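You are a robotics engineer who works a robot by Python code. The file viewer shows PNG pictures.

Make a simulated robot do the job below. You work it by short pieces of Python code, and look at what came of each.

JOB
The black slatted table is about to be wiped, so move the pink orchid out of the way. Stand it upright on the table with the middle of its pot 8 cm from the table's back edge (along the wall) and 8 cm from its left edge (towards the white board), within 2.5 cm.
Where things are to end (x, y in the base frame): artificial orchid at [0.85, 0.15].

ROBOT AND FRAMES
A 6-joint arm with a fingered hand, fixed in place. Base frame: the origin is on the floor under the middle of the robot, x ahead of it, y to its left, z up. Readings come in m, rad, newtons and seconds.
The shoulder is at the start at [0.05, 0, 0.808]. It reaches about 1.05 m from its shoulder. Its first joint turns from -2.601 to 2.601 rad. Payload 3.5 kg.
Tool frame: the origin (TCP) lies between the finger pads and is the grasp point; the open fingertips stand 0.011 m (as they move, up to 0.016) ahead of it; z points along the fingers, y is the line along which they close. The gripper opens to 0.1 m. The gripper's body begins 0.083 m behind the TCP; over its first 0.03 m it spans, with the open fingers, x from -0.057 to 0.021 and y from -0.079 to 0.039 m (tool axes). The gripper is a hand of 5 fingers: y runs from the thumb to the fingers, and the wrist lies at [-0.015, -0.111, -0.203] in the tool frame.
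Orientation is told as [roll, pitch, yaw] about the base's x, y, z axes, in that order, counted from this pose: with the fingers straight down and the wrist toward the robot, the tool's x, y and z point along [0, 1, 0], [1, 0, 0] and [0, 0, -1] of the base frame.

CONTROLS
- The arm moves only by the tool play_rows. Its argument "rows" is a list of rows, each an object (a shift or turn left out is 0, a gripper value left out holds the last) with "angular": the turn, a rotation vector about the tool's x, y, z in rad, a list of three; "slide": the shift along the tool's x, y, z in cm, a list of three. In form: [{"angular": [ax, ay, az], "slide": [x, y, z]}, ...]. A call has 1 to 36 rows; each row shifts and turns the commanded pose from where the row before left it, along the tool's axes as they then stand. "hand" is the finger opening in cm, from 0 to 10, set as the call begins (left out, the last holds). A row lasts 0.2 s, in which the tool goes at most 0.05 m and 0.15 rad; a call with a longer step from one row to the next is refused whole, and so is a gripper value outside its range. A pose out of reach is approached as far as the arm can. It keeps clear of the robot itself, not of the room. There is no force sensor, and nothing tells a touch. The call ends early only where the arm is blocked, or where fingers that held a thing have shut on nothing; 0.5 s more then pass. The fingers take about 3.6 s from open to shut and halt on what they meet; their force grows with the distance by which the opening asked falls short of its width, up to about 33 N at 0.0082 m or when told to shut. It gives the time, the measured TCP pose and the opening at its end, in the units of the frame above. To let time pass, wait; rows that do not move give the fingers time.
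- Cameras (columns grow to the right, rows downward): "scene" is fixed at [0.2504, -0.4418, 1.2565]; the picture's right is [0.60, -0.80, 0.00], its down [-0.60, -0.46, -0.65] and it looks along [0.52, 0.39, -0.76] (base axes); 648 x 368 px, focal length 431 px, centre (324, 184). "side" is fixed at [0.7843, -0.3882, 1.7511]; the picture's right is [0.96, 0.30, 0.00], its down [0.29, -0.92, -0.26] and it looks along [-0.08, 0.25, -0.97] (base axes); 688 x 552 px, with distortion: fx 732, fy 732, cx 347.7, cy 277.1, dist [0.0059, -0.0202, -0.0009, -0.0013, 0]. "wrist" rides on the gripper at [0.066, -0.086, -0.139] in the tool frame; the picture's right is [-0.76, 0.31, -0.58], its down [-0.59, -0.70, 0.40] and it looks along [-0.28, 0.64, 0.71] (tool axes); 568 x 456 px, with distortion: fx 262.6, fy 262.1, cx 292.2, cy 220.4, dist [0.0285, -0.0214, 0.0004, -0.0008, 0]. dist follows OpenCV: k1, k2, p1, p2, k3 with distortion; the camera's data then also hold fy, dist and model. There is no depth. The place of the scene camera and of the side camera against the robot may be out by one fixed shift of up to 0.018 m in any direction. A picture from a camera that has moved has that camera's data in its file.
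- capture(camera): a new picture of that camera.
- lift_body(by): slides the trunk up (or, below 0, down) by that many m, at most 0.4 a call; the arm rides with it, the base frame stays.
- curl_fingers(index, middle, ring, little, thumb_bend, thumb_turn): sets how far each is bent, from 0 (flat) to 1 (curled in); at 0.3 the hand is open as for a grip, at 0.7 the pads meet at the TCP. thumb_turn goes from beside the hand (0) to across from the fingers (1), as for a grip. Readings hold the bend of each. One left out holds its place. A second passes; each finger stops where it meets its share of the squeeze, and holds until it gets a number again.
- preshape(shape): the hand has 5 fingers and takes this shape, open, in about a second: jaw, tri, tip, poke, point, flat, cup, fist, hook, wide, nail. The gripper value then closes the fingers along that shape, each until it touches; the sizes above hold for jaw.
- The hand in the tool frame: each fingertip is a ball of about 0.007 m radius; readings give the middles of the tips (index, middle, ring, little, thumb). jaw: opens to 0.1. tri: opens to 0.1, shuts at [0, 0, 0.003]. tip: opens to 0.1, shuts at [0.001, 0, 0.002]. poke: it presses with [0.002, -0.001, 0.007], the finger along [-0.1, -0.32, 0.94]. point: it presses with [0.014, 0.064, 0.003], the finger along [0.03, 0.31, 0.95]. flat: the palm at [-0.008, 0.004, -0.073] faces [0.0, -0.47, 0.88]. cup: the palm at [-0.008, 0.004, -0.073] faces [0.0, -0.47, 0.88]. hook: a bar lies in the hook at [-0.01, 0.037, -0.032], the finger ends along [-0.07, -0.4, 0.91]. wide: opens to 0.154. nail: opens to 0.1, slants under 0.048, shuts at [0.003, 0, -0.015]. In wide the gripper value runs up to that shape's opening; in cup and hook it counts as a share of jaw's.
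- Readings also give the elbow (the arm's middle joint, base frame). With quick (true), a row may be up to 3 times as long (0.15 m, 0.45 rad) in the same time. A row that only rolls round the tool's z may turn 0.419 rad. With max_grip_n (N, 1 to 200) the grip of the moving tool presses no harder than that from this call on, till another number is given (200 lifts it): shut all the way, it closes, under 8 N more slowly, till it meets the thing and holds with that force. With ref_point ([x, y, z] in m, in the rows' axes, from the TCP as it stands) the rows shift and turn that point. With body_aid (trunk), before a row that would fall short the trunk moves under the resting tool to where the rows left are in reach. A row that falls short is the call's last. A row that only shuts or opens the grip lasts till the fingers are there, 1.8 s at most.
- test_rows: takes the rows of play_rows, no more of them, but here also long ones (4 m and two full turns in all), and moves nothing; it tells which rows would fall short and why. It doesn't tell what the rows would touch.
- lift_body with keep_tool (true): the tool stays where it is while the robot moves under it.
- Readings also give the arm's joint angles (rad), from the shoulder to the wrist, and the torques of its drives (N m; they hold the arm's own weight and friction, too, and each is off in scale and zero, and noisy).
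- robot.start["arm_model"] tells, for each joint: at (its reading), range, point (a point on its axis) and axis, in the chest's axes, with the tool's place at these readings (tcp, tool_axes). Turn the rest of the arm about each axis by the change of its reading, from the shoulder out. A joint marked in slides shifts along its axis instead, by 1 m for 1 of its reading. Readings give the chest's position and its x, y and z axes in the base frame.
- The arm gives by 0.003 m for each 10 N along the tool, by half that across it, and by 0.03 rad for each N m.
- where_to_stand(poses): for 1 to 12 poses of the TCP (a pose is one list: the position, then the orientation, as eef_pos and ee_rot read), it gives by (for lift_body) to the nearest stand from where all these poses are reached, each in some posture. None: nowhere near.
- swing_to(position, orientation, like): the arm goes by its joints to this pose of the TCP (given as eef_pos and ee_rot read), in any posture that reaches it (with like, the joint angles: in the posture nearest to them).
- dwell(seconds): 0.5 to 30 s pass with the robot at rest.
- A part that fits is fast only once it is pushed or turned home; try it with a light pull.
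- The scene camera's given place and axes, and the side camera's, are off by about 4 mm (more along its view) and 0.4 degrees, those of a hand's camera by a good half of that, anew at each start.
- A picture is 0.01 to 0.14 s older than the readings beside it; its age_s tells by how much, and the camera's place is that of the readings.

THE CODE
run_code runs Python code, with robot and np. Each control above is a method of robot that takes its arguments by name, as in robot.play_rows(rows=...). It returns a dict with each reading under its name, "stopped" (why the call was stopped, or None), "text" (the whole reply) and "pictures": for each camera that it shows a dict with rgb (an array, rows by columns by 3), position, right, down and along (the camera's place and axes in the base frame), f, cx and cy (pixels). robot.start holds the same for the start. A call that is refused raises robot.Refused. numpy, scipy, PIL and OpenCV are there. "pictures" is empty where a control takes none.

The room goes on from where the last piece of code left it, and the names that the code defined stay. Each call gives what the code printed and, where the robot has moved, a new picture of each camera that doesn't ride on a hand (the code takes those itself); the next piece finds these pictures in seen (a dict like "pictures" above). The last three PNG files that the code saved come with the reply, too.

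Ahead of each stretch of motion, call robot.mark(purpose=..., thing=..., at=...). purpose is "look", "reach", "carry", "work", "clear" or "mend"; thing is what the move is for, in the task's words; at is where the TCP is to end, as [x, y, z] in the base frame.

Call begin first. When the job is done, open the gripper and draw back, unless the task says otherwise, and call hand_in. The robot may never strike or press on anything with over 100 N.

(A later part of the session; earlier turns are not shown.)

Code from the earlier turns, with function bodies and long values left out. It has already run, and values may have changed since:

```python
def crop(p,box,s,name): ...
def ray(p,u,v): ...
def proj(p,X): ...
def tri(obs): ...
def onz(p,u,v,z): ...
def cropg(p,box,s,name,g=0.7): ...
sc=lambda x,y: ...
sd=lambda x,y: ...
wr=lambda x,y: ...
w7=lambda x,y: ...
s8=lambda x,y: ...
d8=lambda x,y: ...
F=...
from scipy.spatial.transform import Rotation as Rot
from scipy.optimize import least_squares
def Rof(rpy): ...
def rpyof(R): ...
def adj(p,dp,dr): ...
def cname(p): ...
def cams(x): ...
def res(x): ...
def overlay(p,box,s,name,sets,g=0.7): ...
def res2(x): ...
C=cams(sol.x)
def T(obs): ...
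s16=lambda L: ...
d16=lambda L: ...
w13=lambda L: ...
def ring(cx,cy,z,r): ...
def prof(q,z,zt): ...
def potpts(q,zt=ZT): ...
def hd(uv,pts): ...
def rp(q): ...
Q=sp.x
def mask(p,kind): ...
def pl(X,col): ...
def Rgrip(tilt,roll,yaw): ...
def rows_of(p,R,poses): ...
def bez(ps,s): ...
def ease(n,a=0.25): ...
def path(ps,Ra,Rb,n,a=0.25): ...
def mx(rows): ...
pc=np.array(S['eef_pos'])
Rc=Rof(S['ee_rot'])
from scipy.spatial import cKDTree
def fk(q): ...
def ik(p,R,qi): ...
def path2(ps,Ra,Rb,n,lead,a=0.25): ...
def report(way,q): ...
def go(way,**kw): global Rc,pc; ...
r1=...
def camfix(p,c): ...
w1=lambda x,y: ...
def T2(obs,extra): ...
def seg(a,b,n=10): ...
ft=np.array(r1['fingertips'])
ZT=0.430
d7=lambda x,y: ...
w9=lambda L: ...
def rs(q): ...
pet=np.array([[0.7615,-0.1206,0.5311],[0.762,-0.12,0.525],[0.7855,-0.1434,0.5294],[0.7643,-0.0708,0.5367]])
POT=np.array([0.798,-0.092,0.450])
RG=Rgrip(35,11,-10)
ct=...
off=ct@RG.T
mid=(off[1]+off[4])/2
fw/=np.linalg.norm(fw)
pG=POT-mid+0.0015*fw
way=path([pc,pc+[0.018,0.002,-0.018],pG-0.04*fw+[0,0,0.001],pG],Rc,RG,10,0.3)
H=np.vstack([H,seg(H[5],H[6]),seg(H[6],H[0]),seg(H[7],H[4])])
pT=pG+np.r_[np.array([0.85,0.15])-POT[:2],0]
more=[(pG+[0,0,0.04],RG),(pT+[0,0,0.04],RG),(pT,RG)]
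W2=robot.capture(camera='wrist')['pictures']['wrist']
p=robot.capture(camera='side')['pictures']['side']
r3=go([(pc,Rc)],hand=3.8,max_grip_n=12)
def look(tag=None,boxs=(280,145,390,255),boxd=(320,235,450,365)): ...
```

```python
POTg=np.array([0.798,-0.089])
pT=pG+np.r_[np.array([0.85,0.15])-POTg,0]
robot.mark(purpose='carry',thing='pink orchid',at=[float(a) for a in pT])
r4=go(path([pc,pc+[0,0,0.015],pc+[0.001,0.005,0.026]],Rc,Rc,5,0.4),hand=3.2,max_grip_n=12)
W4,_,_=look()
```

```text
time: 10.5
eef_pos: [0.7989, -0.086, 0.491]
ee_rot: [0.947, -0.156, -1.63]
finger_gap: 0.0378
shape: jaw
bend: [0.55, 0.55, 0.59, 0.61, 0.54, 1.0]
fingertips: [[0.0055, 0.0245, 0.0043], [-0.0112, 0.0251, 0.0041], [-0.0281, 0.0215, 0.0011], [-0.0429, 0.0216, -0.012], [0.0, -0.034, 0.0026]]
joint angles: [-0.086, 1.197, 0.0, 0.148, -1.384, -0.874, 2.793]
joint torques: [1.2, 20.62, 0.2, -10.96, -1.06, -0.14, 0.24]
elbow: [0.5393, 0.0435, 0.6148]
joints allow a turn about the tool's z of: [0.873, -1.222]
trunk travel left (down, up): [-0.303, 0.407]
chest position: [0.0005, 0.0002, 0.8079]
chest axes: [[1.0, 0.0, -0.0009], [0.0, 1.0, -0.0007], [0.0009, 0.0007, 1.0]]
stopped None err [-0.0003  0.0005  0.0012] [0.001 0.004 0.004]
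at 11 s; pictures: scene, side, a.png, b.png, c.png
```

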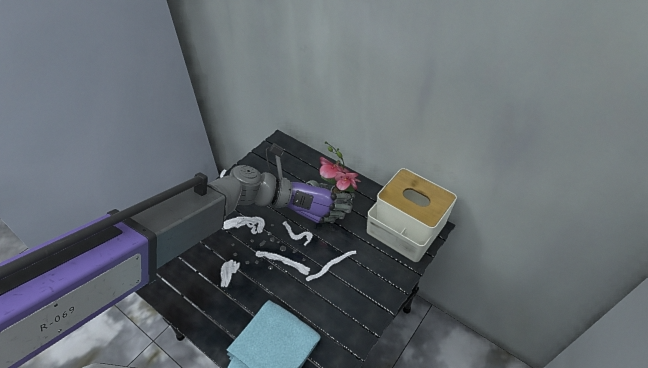

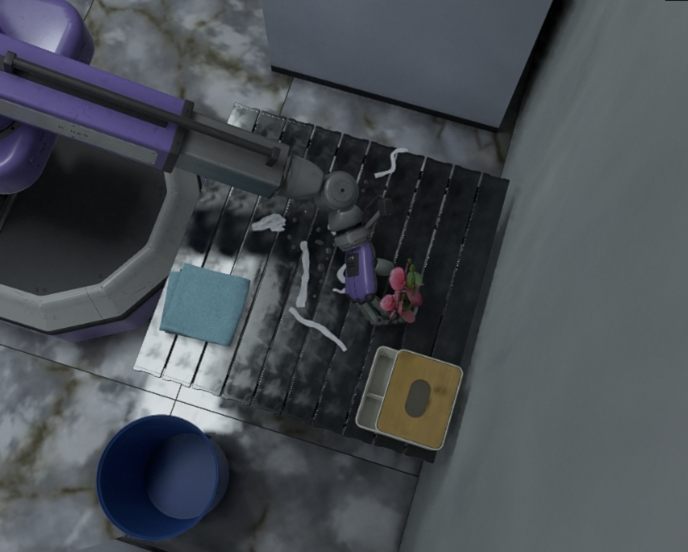

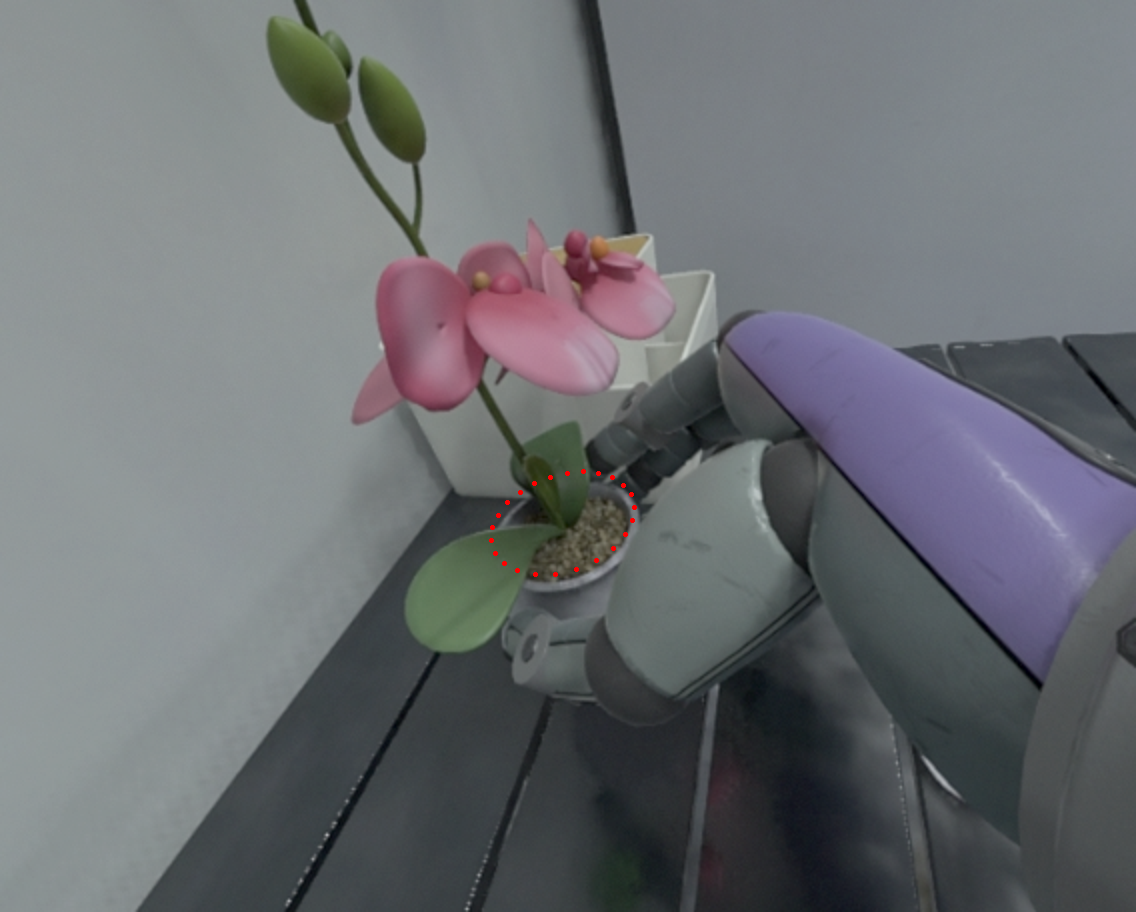

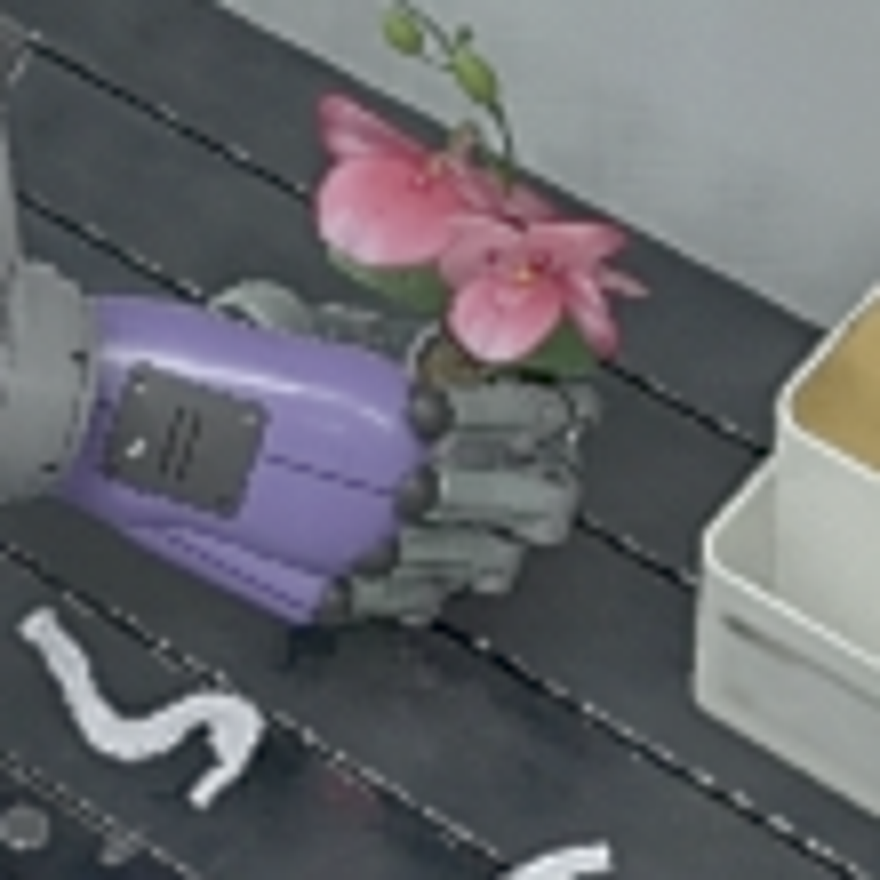

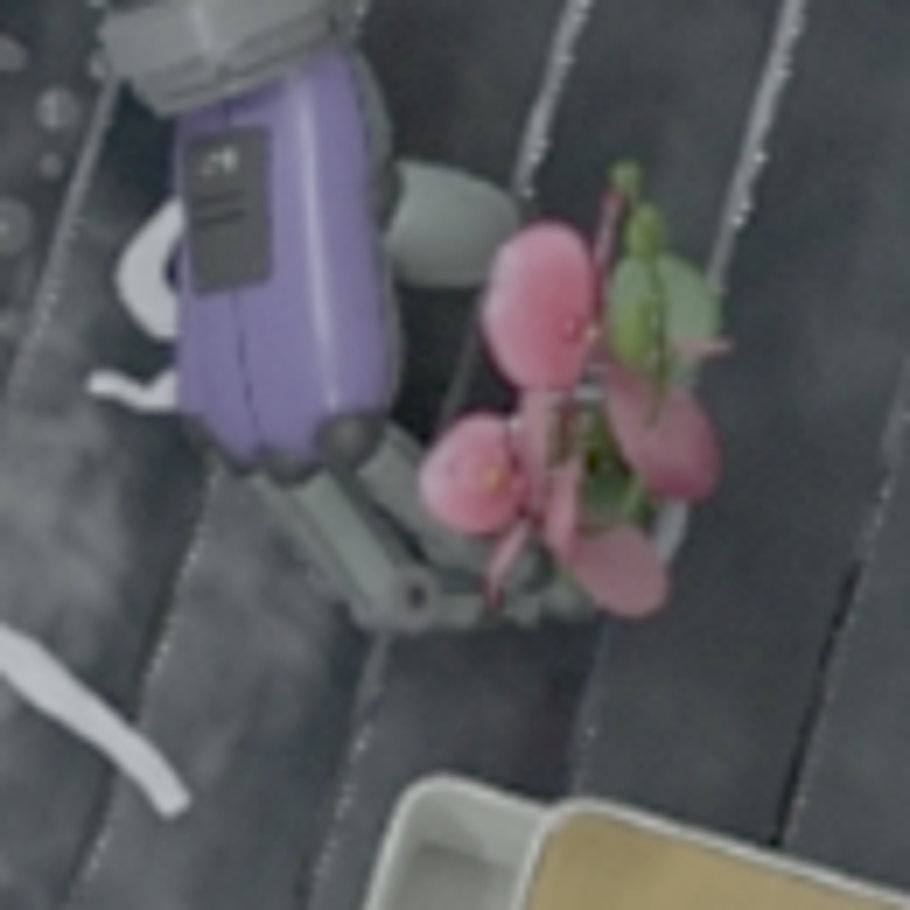

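```python
pT=np.array([0.8495,0.1475,pG[2]])
robot.mark(purpose='carry',thing='pink orchid',at=[float(a) for a in pT])
way=path([pc,pc+[0.012,0.06,0.018],pT+[-0.004,-0.02,0.05],pT+[0,0,0.010]],Rc,Rc,15,0.35)
print(mx(rows_of(pc,Rc,way)))
r5=go(way)
W5,a5,b5=look(boxs=(215,80,325,190),boxd=(390,130,520,260))
```

```text
(np.float64(3.0986136172857033), np.float64(0.0))
time: 13.8
eef_pos: [0.8496, 0.148, 0.4738]
ee_rot: [0.953, -0.157, -1.635]
finger_gap: 0.0375
shape: jaw
bend: [0.56, 0.55, 0.58, 0.61, 0.54, 1.0]
fingertips: [[0.006, 0.0242, 0.0036], [-0.0112, 0.0251, 0.0041], [-0.027, 0.023, -0.0004], [-0.0429, 0.0216, -0.012], [0.0, -0.034, 0.0026]]
joint angles: [-0.422, 1.23, 0.0, 0.257, -1.293, -1.19, 2.848]
joint torques: [1.03, 23.1, 0.35, -10.43, -1.21, -0.14, 0.28]
elbow: [0.5974, 0.2462, 0.5991]
joints allow a turn about the tool's z of: [0.349, -1.745]
trunk travel left (down, up): [-0.303, 0.407]
chest position: [0.0009, -0.0001, 0.8088]
chest axes: [[1.0, 0.0, -0.001], [0.0, 1.0, -0.0013], [0.001, 0.0013, 1.0]]
stopped None err [0.0001 0.0005 0.    ] [-0.    -0.002 -0.   ]
at 14 s; pictures: scene, side, a.png, b.png, c.png
```

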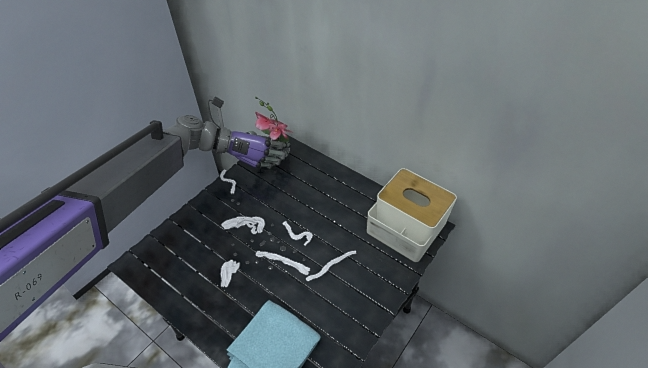

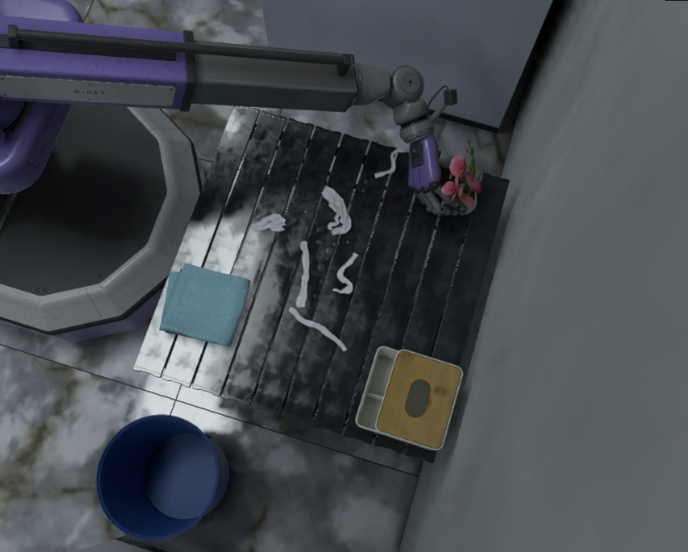

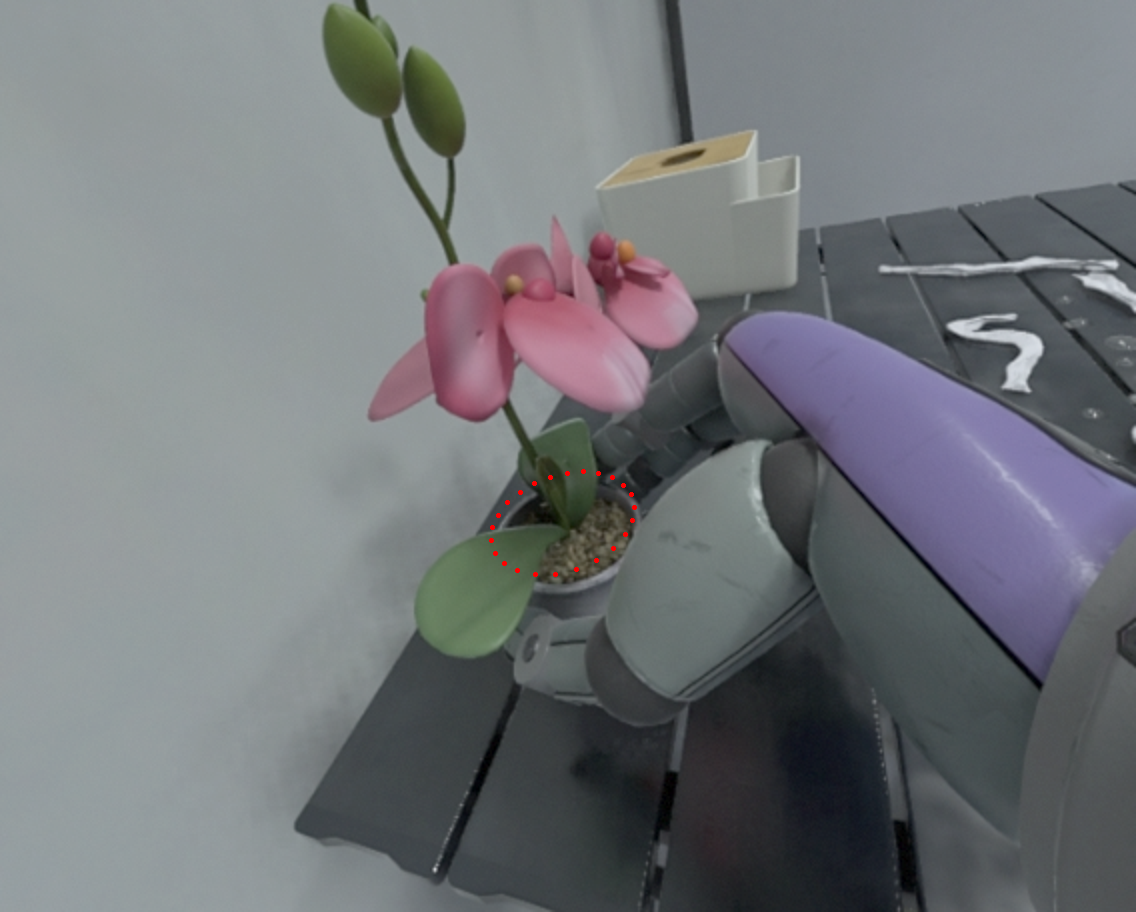

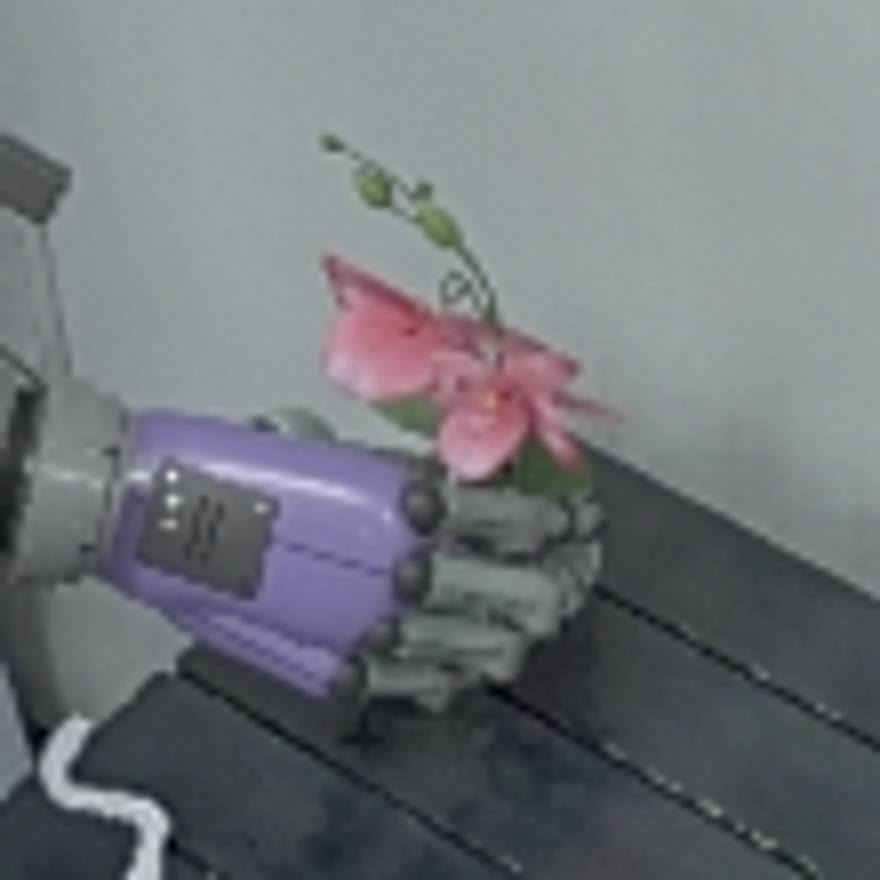

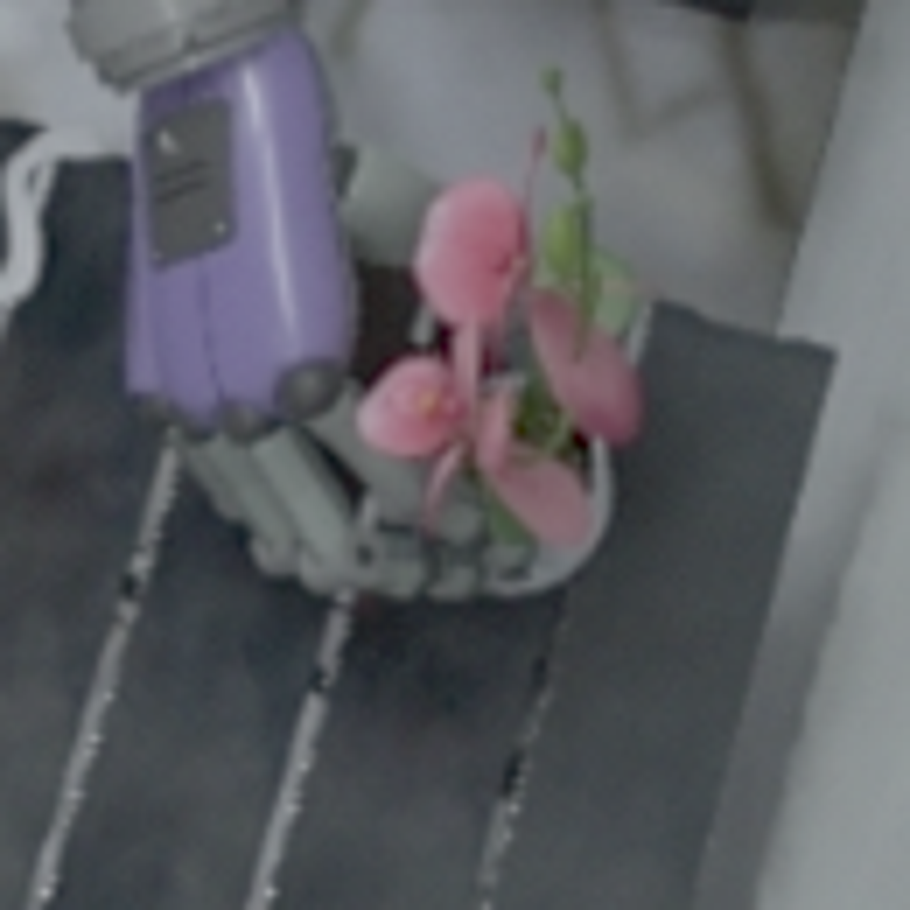

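```python
w2=lambda x,y:(W2,x/2,y/2)
FE={'yellow':T2(F['yellow'],[w1(440,349),w2(604,240)]),
'yellow2':T2(F['yellow2'],[w1(322,392),w2(495,266)]),
'budbase':T2([],[w1(284,310),w2(432,152)]),
'bud':T2(F['bud'],[w1(256,288),w2(412,98)]),
'bud2':T2(F['bud2'],[w1(177,297),w2(340,49)]),
'budtip':T2(F['budtip']+[d7(871,352)],[w1(106,195)]),
'red2':T2([w7(487,432)],[w1(338,397),w2(520,269)]),
'stem':T2([],[w1(437,548),w2(566,520)]),
'backpetal':T2([w7(478,232),d7(990,506)],[w2(366,406)]),
}
for k in FE:print(k,FE[k])
def fitpose(obs,guess):
    base=np.array([0.7977,-0.092,ZT])
    def f(x):
        r=[]
        for k,p,u,v,s in obs:
            X=x[:3]+Rot.from_rotvec(x[3:6]).apply(FE[k][0]-base)
            if s>0.65:X=X+x[6:9]
            r+=list((proj(p,X)[0]-[u,v])/s)
        return np.r_[r,x[6:9]/0.002]
    so=least_squares(f,np.r_[guess,np.zeros(6)],loss='soft_l1')
    sd_=np.sqrt(np.diag(np.linalg.inv(so.jac.T@so.jac)))
    print('base',so.x[:3].round(4),'rot deg',np.degrees(so.x[3:6]).round(1),'cost',round(so.cost,1),'sd',sd_[:3].round(4),np.degrees(sd_[3:6]).round(1))
    return so.x
ow=lambda Wn,D:[(k,Wn,x/2,y/2,0.6) for k,(x,y) in D.items()]
oc=lambda c,b,s,D:[(k,C[c],b[0]+x/s,b[1]+y/s,0.7) for k,(x,y) in D.items()]
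x2=fitpose(ow(W2,dict(yellow=(604,240),yellow2=(495,266),budbase=(432,152),bud=(412,98),bud2=(340,49),red2=(520,269),stem=(566,520),backpetal=(366,406)))
 +oc('scene',(280,145),8,dict(yellow=(547,357),bud=(498,165),bud2=(422,120),budtip=(392,73)))+oc('side',(320,235),7,dict(yellow=(472,540),budtip=(591,247))),[0.798,-0.092,0.43])
x5=fitpose(ow(W5,dict(yellow=(626,251),yellow2=(514,285),budbase=(452,158),bud=(434,101),bud2=(362,60),red2=(540,290),stem=(569,532),backpetal=(371,418)))
 +oc('scene',(215,80),8,dict(yellow=(492,400),bud=(438,226),bud2=(373,187),budtip=(330,142)))+oc('side',(390,130),7,dict(yellow=(428,403),budtip=(552,80))),[0.85,0.15,0.44])
print('corner',T2(F['cornerBL'],[(W5,295/2,826/2)]),onz(W5,295/2,826/2,ZT))
print('gap1',T2(F['gap1'],[(W5,441/2,878/2)]))
print((np.array(r5['eef_pos'])+np.array(r5['fingertips'])@Rof(r5['ee_rot']).T).round(4))
```

```text
yellow (array([ 0.7762, -0.1189,  0.5506]), [0.0001, 0.0006, 0.0007, 0.001, 0.0014])
yellow2 (array([ 0.7872, -0.0795,  0.558 ]), [0.0008, 0.0006, 0.0012, 0.0008])
budbase (array([ 0.7996, -0.0906,  0.5804]), [0.0009, 0.0009])
bud (array([ 0.797 , -0.0856,  0.5893]), [0.0014, 0.0012, 0.0013, 0.0006])
bud2 (array([ 0.7921, -0.064 ,  0.5965]), [0.0005, 0.0001, 0.001, 0.0004])
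budtip (array([ 0.7839, -0.0588,  0.6188]), [0.0016, 0.0033, 0.0014, 0.0023])
red2 (array([ 0.7818, -0.0791,  0.5569]), [0.0009, 0.0008, 0.001])
stem (array([ 0.7971, -0.0909,  0.4734]), [0.0003, 0.0003])
backpetal (array([ 0.8236, -0.0643,  0.5343]), [0.0012, 0.0007, 0.0006])
base [ 0.7976 -0.0919  0.4296] rot deg [-0.1 -0.4 -0.7] cost 4.5 sd [0.0005 0.0006 0.0001] [0.3 0.3 0.4]
base [0.8517 0.1486 0.4387] rot deg [-1.6 -4.1 -2.6] cost 5.9 sd [0.0005 0.0005 0.0002] [0.3 0.3 0.4]
corner (array([0.9291, 0.2298, 0.4292]), [0.0005, 0.0005, 0.001, 0.001]) [0.9271 0.2298 0.43  ]
gap1 (array([0.8758, 0.2293, 0.4275]), [0.0013, 0.0003, 0.0005, 0.0016])
[[0.8545 0.1242 0.4804]
 [0.8448 0.1217 0.4664]
 [0.832  0.123  0.4559]
 [0.8134 0.1246 0.4495]
 [0.8539 0.1811 0.467 ]]
at 14 s; pictures: none, as the robot has not moved
```

```python
corr=Rot.from_rotvec(np.radians([1.5,3.9,0])).as_matrix()
b0=x5[:3];b1=np.array([0.850,0.150,0.4288])
pT=b1+corr@(pc-b0);RT=corr@Rc
print(pT,(pT+np.array(r5['fingertips'])@RT.T).round(4),ik(pT,RT,np.array(r5['joint angles'])).round(2))
robot.mark(purpose='carry',thing='pink orchid',at=[float(a) for a in pT])
r6=go(path2([pc,np.r_[pT[:2],pc[2]-0.003],pT],Rc,RT,6,2,0.4))
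W6,a6,b6=look(boxs=(215,80,325,190),boxd=(390,130,520,260))
```

```text
[0.85023092 0.14799211 0.46396828] [[0.8556 0.124  0.4695]
 [0.8449 0.1219 0.4562]
 [0.8314 0.1234 0.4467]
 [0.8124 0.1252 0.4416]
 [0.854  0.1813 0.4578]] [-0.42  1.24  0.    0.26 -1.22 -1.19  2.78]
time: 15.2
eef_pos: [0.8499, 0.148, 0.4658]
ee_rot: [0.885, -0.138, -1.625]
finger_gap: 0.0373
shape: jaw
bend: [0.55, 0.55, 0.58, 0.61, 0.54, 1.0]
fingertips: [[0.006, 0.0255, 0.0035], [-0.0112, 0.0251, 0.0041], [-0.027, 0.023, -0.0004], [-0.0429, 0.0216, -0.012], [0.0, -0.034, 0.0026]]
joint angles: [-0.415, 1.239, 0.0, 0.26, -1.225, -1.189, 2.779]
joint torques: [1.16, 22.61, 1.03, -9.91, -1.04, -0.15, 0.16]
elbow: [0.6033, 0.2433, 0.6009]
joints allow a turn about the tool's z of: [0.524, -1.745]
trunk travel left (down, up): [-0.303, 0.407]
chest position: [0.0009, -0.0001, 0.8089]
chest axes: [[1.0, 0.0, -0.001], [0.0, 1.0, -0.0013], [0.001, 0.0013, 1.0]]
stopped None err [-0.0003  0.      0.0018] [-0.003 -0.004 -0.   ]
at 15 s; pictures: scene, side, a.png, b.png, c.png
```

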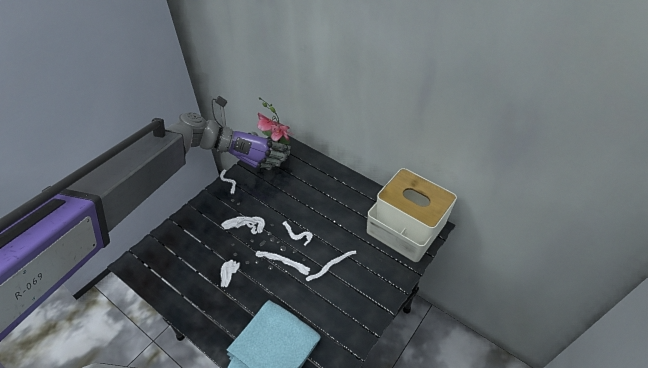

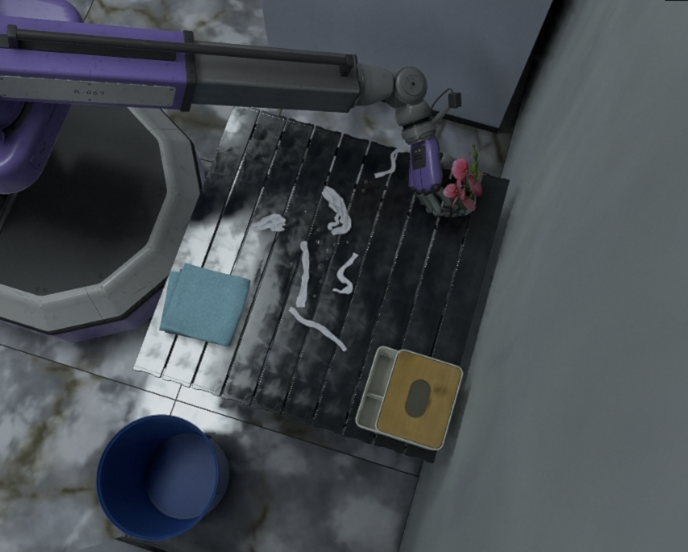

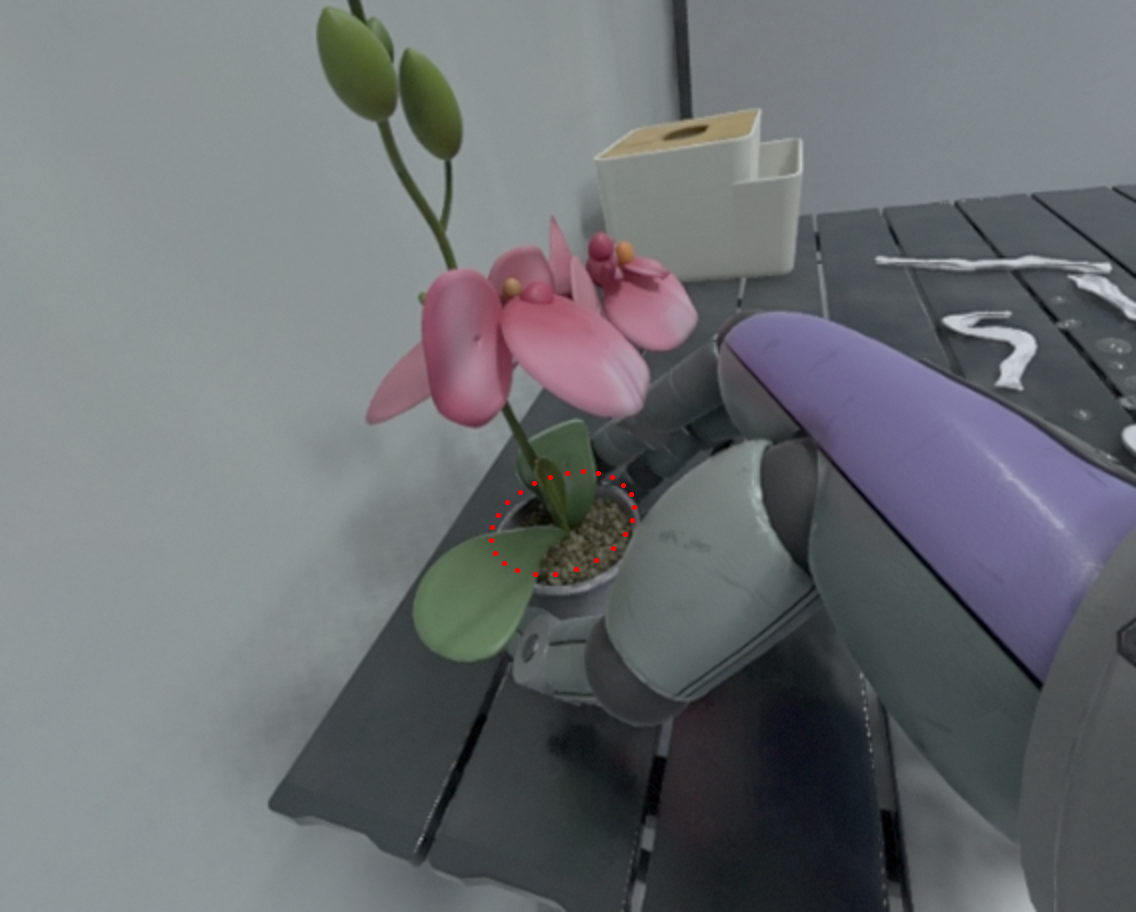

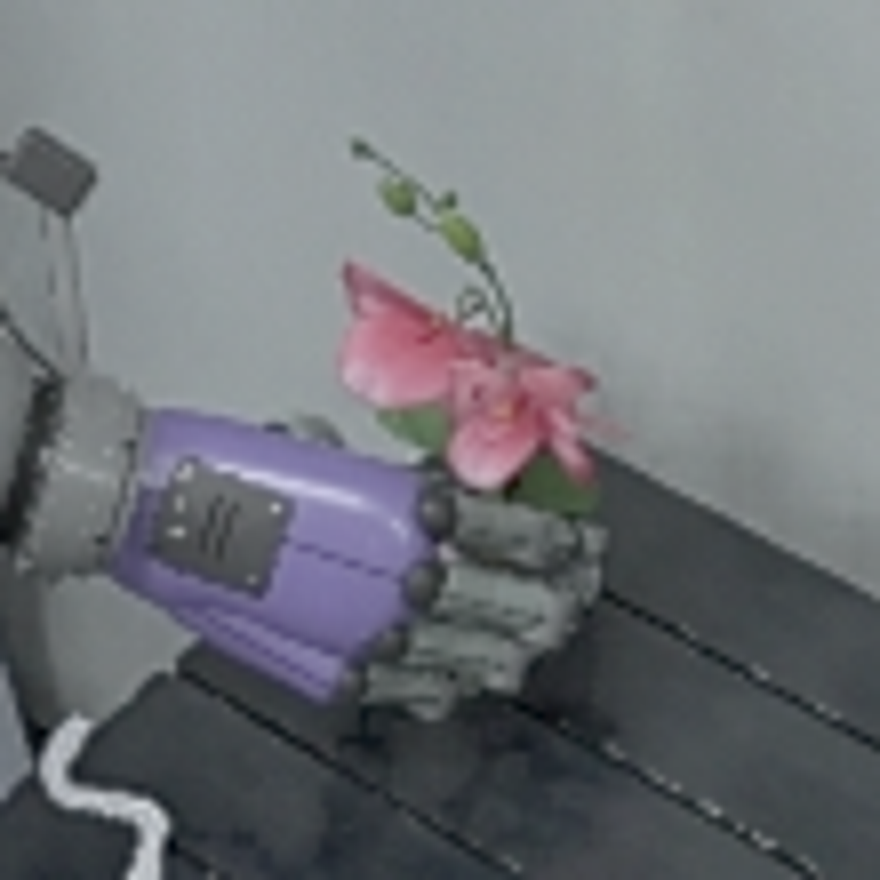

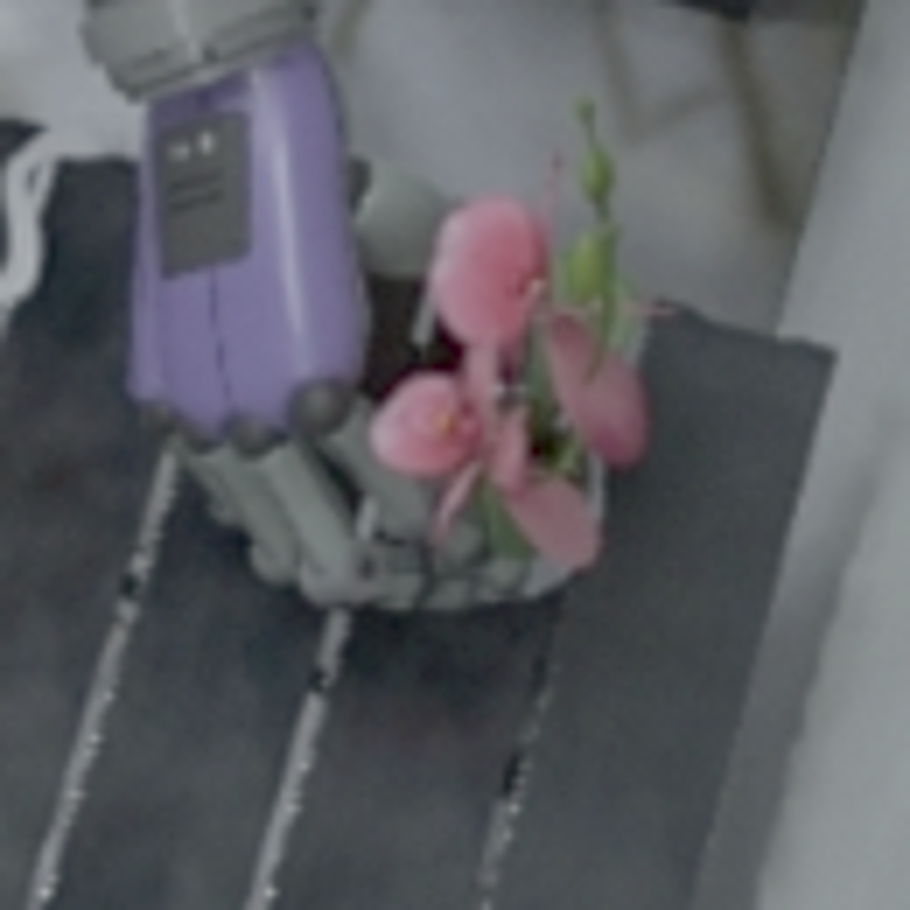

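```python
x6=fitpose(ow(W6,dict(yellow=(625,252),yellow2=(511,288),budbase=(449,160),bud=(431,103),bud2=(357,64),red2=(538,293),stem=(568,533),backpetal=(368,421)))
 +oc('scene',(215,80),8,dict(yellow=(507,412),bud=(460,236),bud2=(398,196),budtip=(359,148)))+oc('side',(390,130),7,dict(yellow=(446,422),budtip=(585,110))),[0.85,0.15,0.43])
print('corner',T2(F['cornerBL'],[(W5,295/2,826/2),(W6,269/2,804/2)]))
```

```text
base [0.8498 0.148  0.4307] rot deg [-0.9 -0.5 -2.7] cost 6.9 sd [0.0005 0.0006 0.0002] [0.3 0.3 0.4]
corner (array([0.9287, 0.2292, 0.4298]), [0.0006, 0.0007, 0.0011, 0.0011, 0.0011])
at 15 s; pictures: none, as the robot has not moved
```

```python
r7=go([(pc+[0,0,-0.0016],Rc)])
robot.mark(purpose='clear',thing='pink orchid',at=[float(a) for a in pc])
r8=go([(pc,Rc)],hand=8.8)
W8,a8,b8=look(boxs=(215,80,325,190),boxd=(390,130,520,260))
```

```text
time: 15.6
eef_pos: [0.8502, 0.1483, 0.4652]
ee_rot: [0.885, -0.138, -1.625]
finger_gap: 0.0377
shape: jaw
bend: [0.55, 0.55, 0.58, 0.61, 0.54, 1.0]
fingertips: [[0.006, 0.0255, 0.0035], [-0.0112, 0.0251, 0.0041], [-0.0264, 0.022, -0.0001], [-0.0429, 0.0216, -0.012], [0.0009, -0.0331, 0.0027]]
joint angles: [-0.415, 1.237, 0.0, 0.26, -1.227, -1.189, 2.78]
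joint torques: [-0.37, 19.72, 0.43, -7.72, -0.45, 0.11, 0.11]
elbow: [0.6012, 0.2447, 0.6008]
joints allow a turn about the tool's z of: [0.524, -1.745]
trunk travel left (down, up): [-0.303, 0.407]
chest position: [0.0007, -0.0002, 0.8089]
chest axes: [[1.0, 0.0, -0.0007], [0.0, 1.0, -0.0012], [0.0007, 0.0012, 1.0]]
stopped None err [-0.      0.0003  0.0028] [-0.003 -0.004 -0.   ]
time: 17.8
eef_pos: [0.8509, 0.1476, 0.462]
ee_rot: [0.885, -0.138, -1.625]
finger_gap: 0.0813
shape: jaw
bend: [0.36, 0.35, 0.34, 0.35, 0.35, 0.98]
fingertips: [[0.006, 0.0502, 0.0007], [-0.0116, 0.0511, 0.0036], [-0.0268, 0.052, 0.0012], [-0.0428, 0.0489, -0.0184], [0.0005, -0.0514, 0.0033]]
joint angles: [-0.415, 1.237, 0.0, 0.26, -1.227, -1.187, 2.782]
joint torques: [1.01, 22.75, 0.26, -9.47, -0.97, -0.18, 0.15]
elbow: [0.604, 0.2445, 0.5983]
joints allow a turn about the tool's z of: [0.524, -1.745]
trunk travel left (down, up): [-0.303, 0.407]
chest position: [0.0009, -0.0001, 0.8088]
chest axes: [[1.0, 0.0, -0.001], [0.0, 1.0, -0.0013], [0.001, 0.0013, 1.0]]
stopped None err [ 0.0007 -0.0004 -0.0004] [-0.003 -0.004 -0.   ]
at 19 s; pictures: scene, side, a.png, b.png, c.png
```

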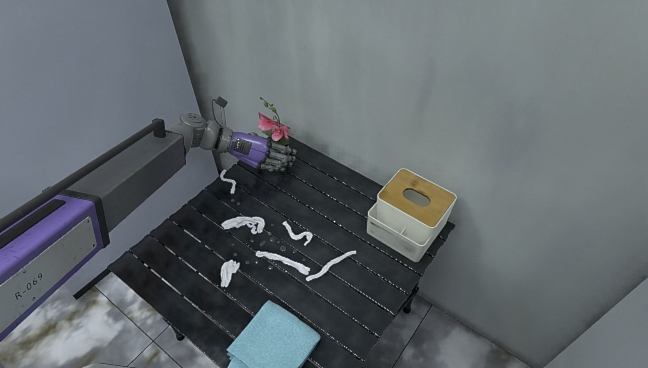

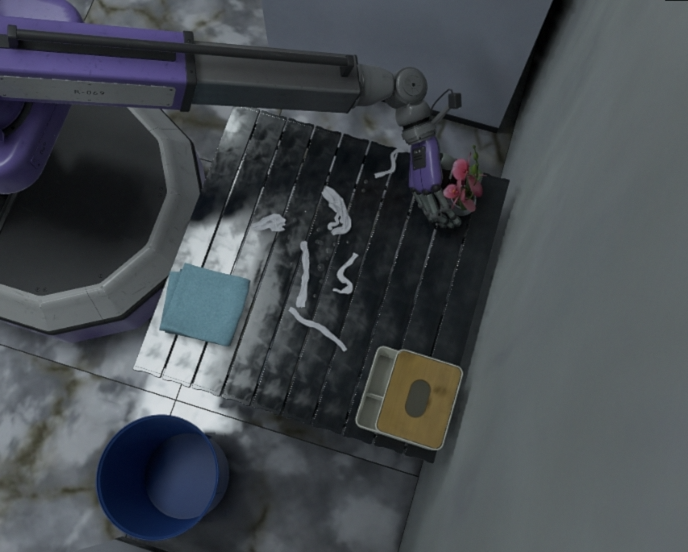

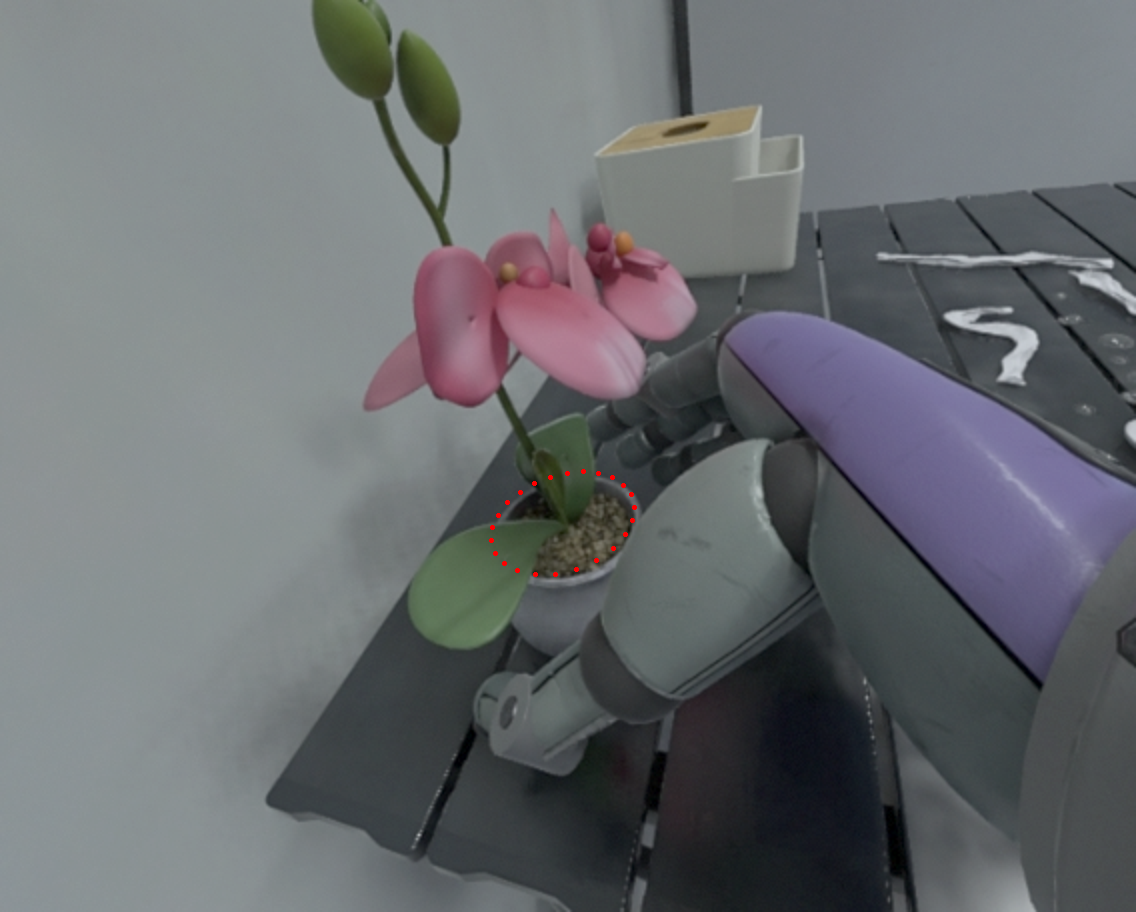

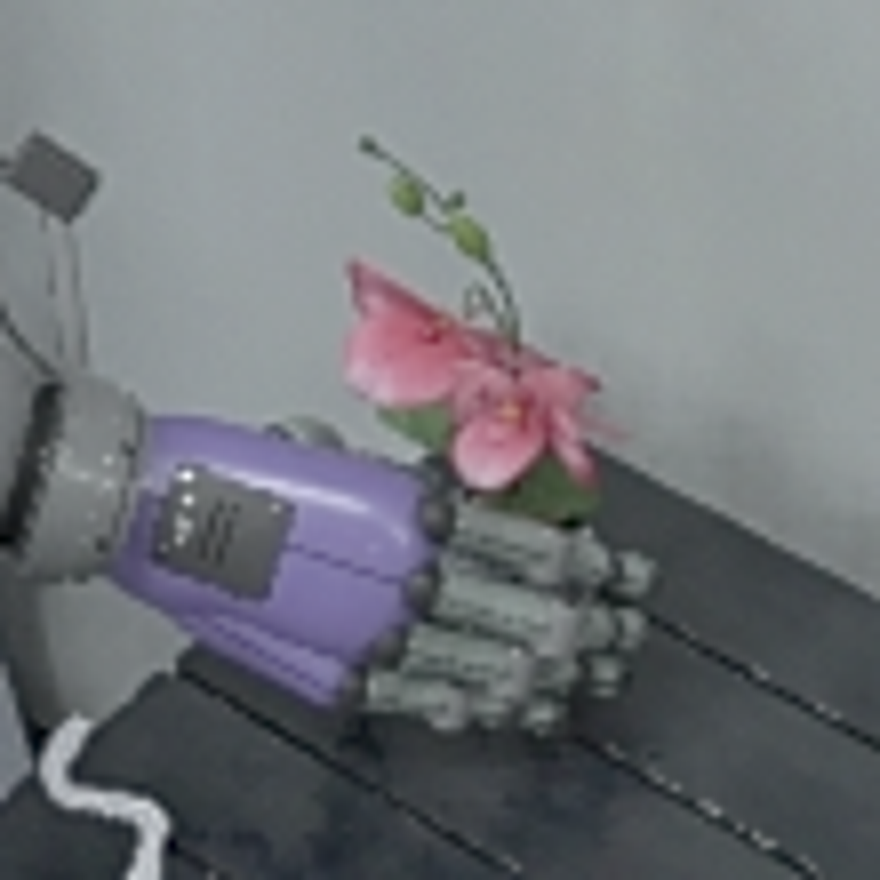

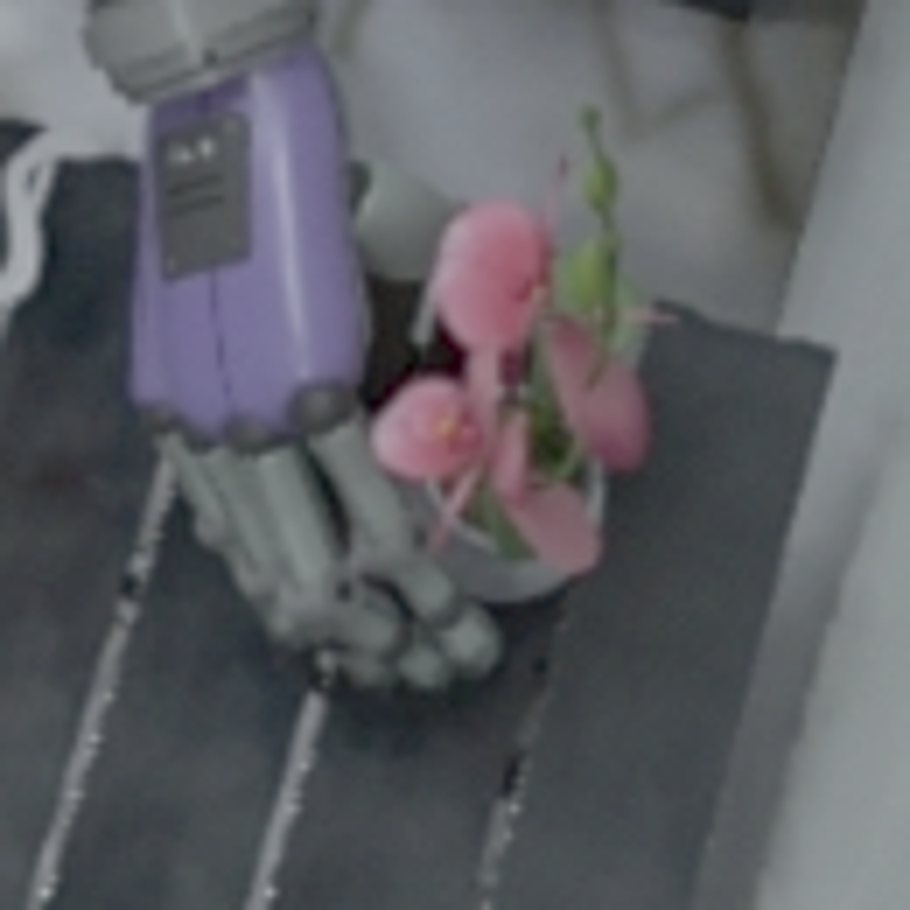

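```python
pE=pc-0.125*fw+[0,0,0.085]
way=path([pc,pc-0.055*fw+[0,0,0.003],pc-0.10*fw+[0,0,0.025],pE],Rc,Rc,11,0.35)
sh=np.array([0.850,0.148,0])-[0.7977,-0.092,0]
kt=cKDTree(np.vstack([potpts(Q),pet[[0,2,3]],[[0.7895,-0.0345,0.503],[0.7934,-0.0539,0.4876],[0.8036,-0.1257,0.4915]]])+sh)
cl=[round(kt.query(p+H@R.T)[0].min()-0.008,3) for p,R in way];print(cl)
t=robot.test_rows(rows=rows_of(pc,Rc,way))['text'];print(t)
if t.startswith('every row') and min(cl)>0.005:
    robot.mark(purpose='clear',thing='pink orchid',at=[float(a) for a in pE])
    r9=go(way)
    W9=robot.capture(camera='wrist')['pictures']['wrist'];a9=robot.capture(camera='scene')['pictures']['scene'];b9=robot.capture(camera='side')['pictures']['side']
    rg=ring(0.85,0.15,Q[4],Q[5])[::6]
    overlay(W9,(0,0,568,456),2,'a.png',[(W9,rg,'red')])
    overlay(a9,(215,80,325,190),8,'b.png',[(C['scene'],rg,'red')])
    overlay(b9,(390,130,520,260),7,'c.png',[(C['side'],rg,'red')],0.55)
```

```text
[np.float64(0.012), np.float64(0.016), np.float64(0.019), np.float64(0.029), np.float64(0.04), np.float64(0.045), np.float64(0.052), np.float64(0.063), np.float64(0.072), np.float64(0.078), np.float64(0.081)]
every row is in reach
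fingertips at the last pose, as now bent (base frame): [[0.729, 0.12, 0.559], [0.72, 0.118, 0.544], [0.708, 0.116, 0.534], [0.683, 0.12, 0.533], [0.732, 0.22, 0.54]]
time: 23.6
eef_pos: [0.7273, 0.1698, 0.5495]
ee_rot: [0.885, -0.138, -1.625]
finger_gap: 0.0813
shape: jaw
bend: [0.36, 0.35, 0.34, 0.35, 0.35, 0.98]
fingertips: [[0.006, 0.0502, 0.0007], [-0.0116, 0.0511, 0.0036], [-0.0268, 0.052, 0.0012], [-0.0428, 0.0489, -0.0184], [0.0005, -0.0514, 0.0033]]
joint angles: [-0.531, 1.314, 0.0, 0.14, -1.182, -1.318, 2.747]
joint torques: [1.23, 19.83, 0.71, -7.52, -1.14, -0.05, 0.1]
elbow: [0.483, 0.2515, 0.6757]
joints allow a turn about the tool's z of: [0.524, -1.92]
trunk travel left (down, up): [-0.303, 0.407]
chest position: [0.0006, 0.0, 0.8088]
chest axes: [[1.0, 0.0, -0.0007], [0.0, 1.0, -0.0013], [0.0007, 0.0013, 1.0]]
stopped None err [0.0002 0.0001 0.0021] [-0.003 -0.004 -0.   ]
at 24 s; pictures: scene, side, a.png, b.png, c.png
```

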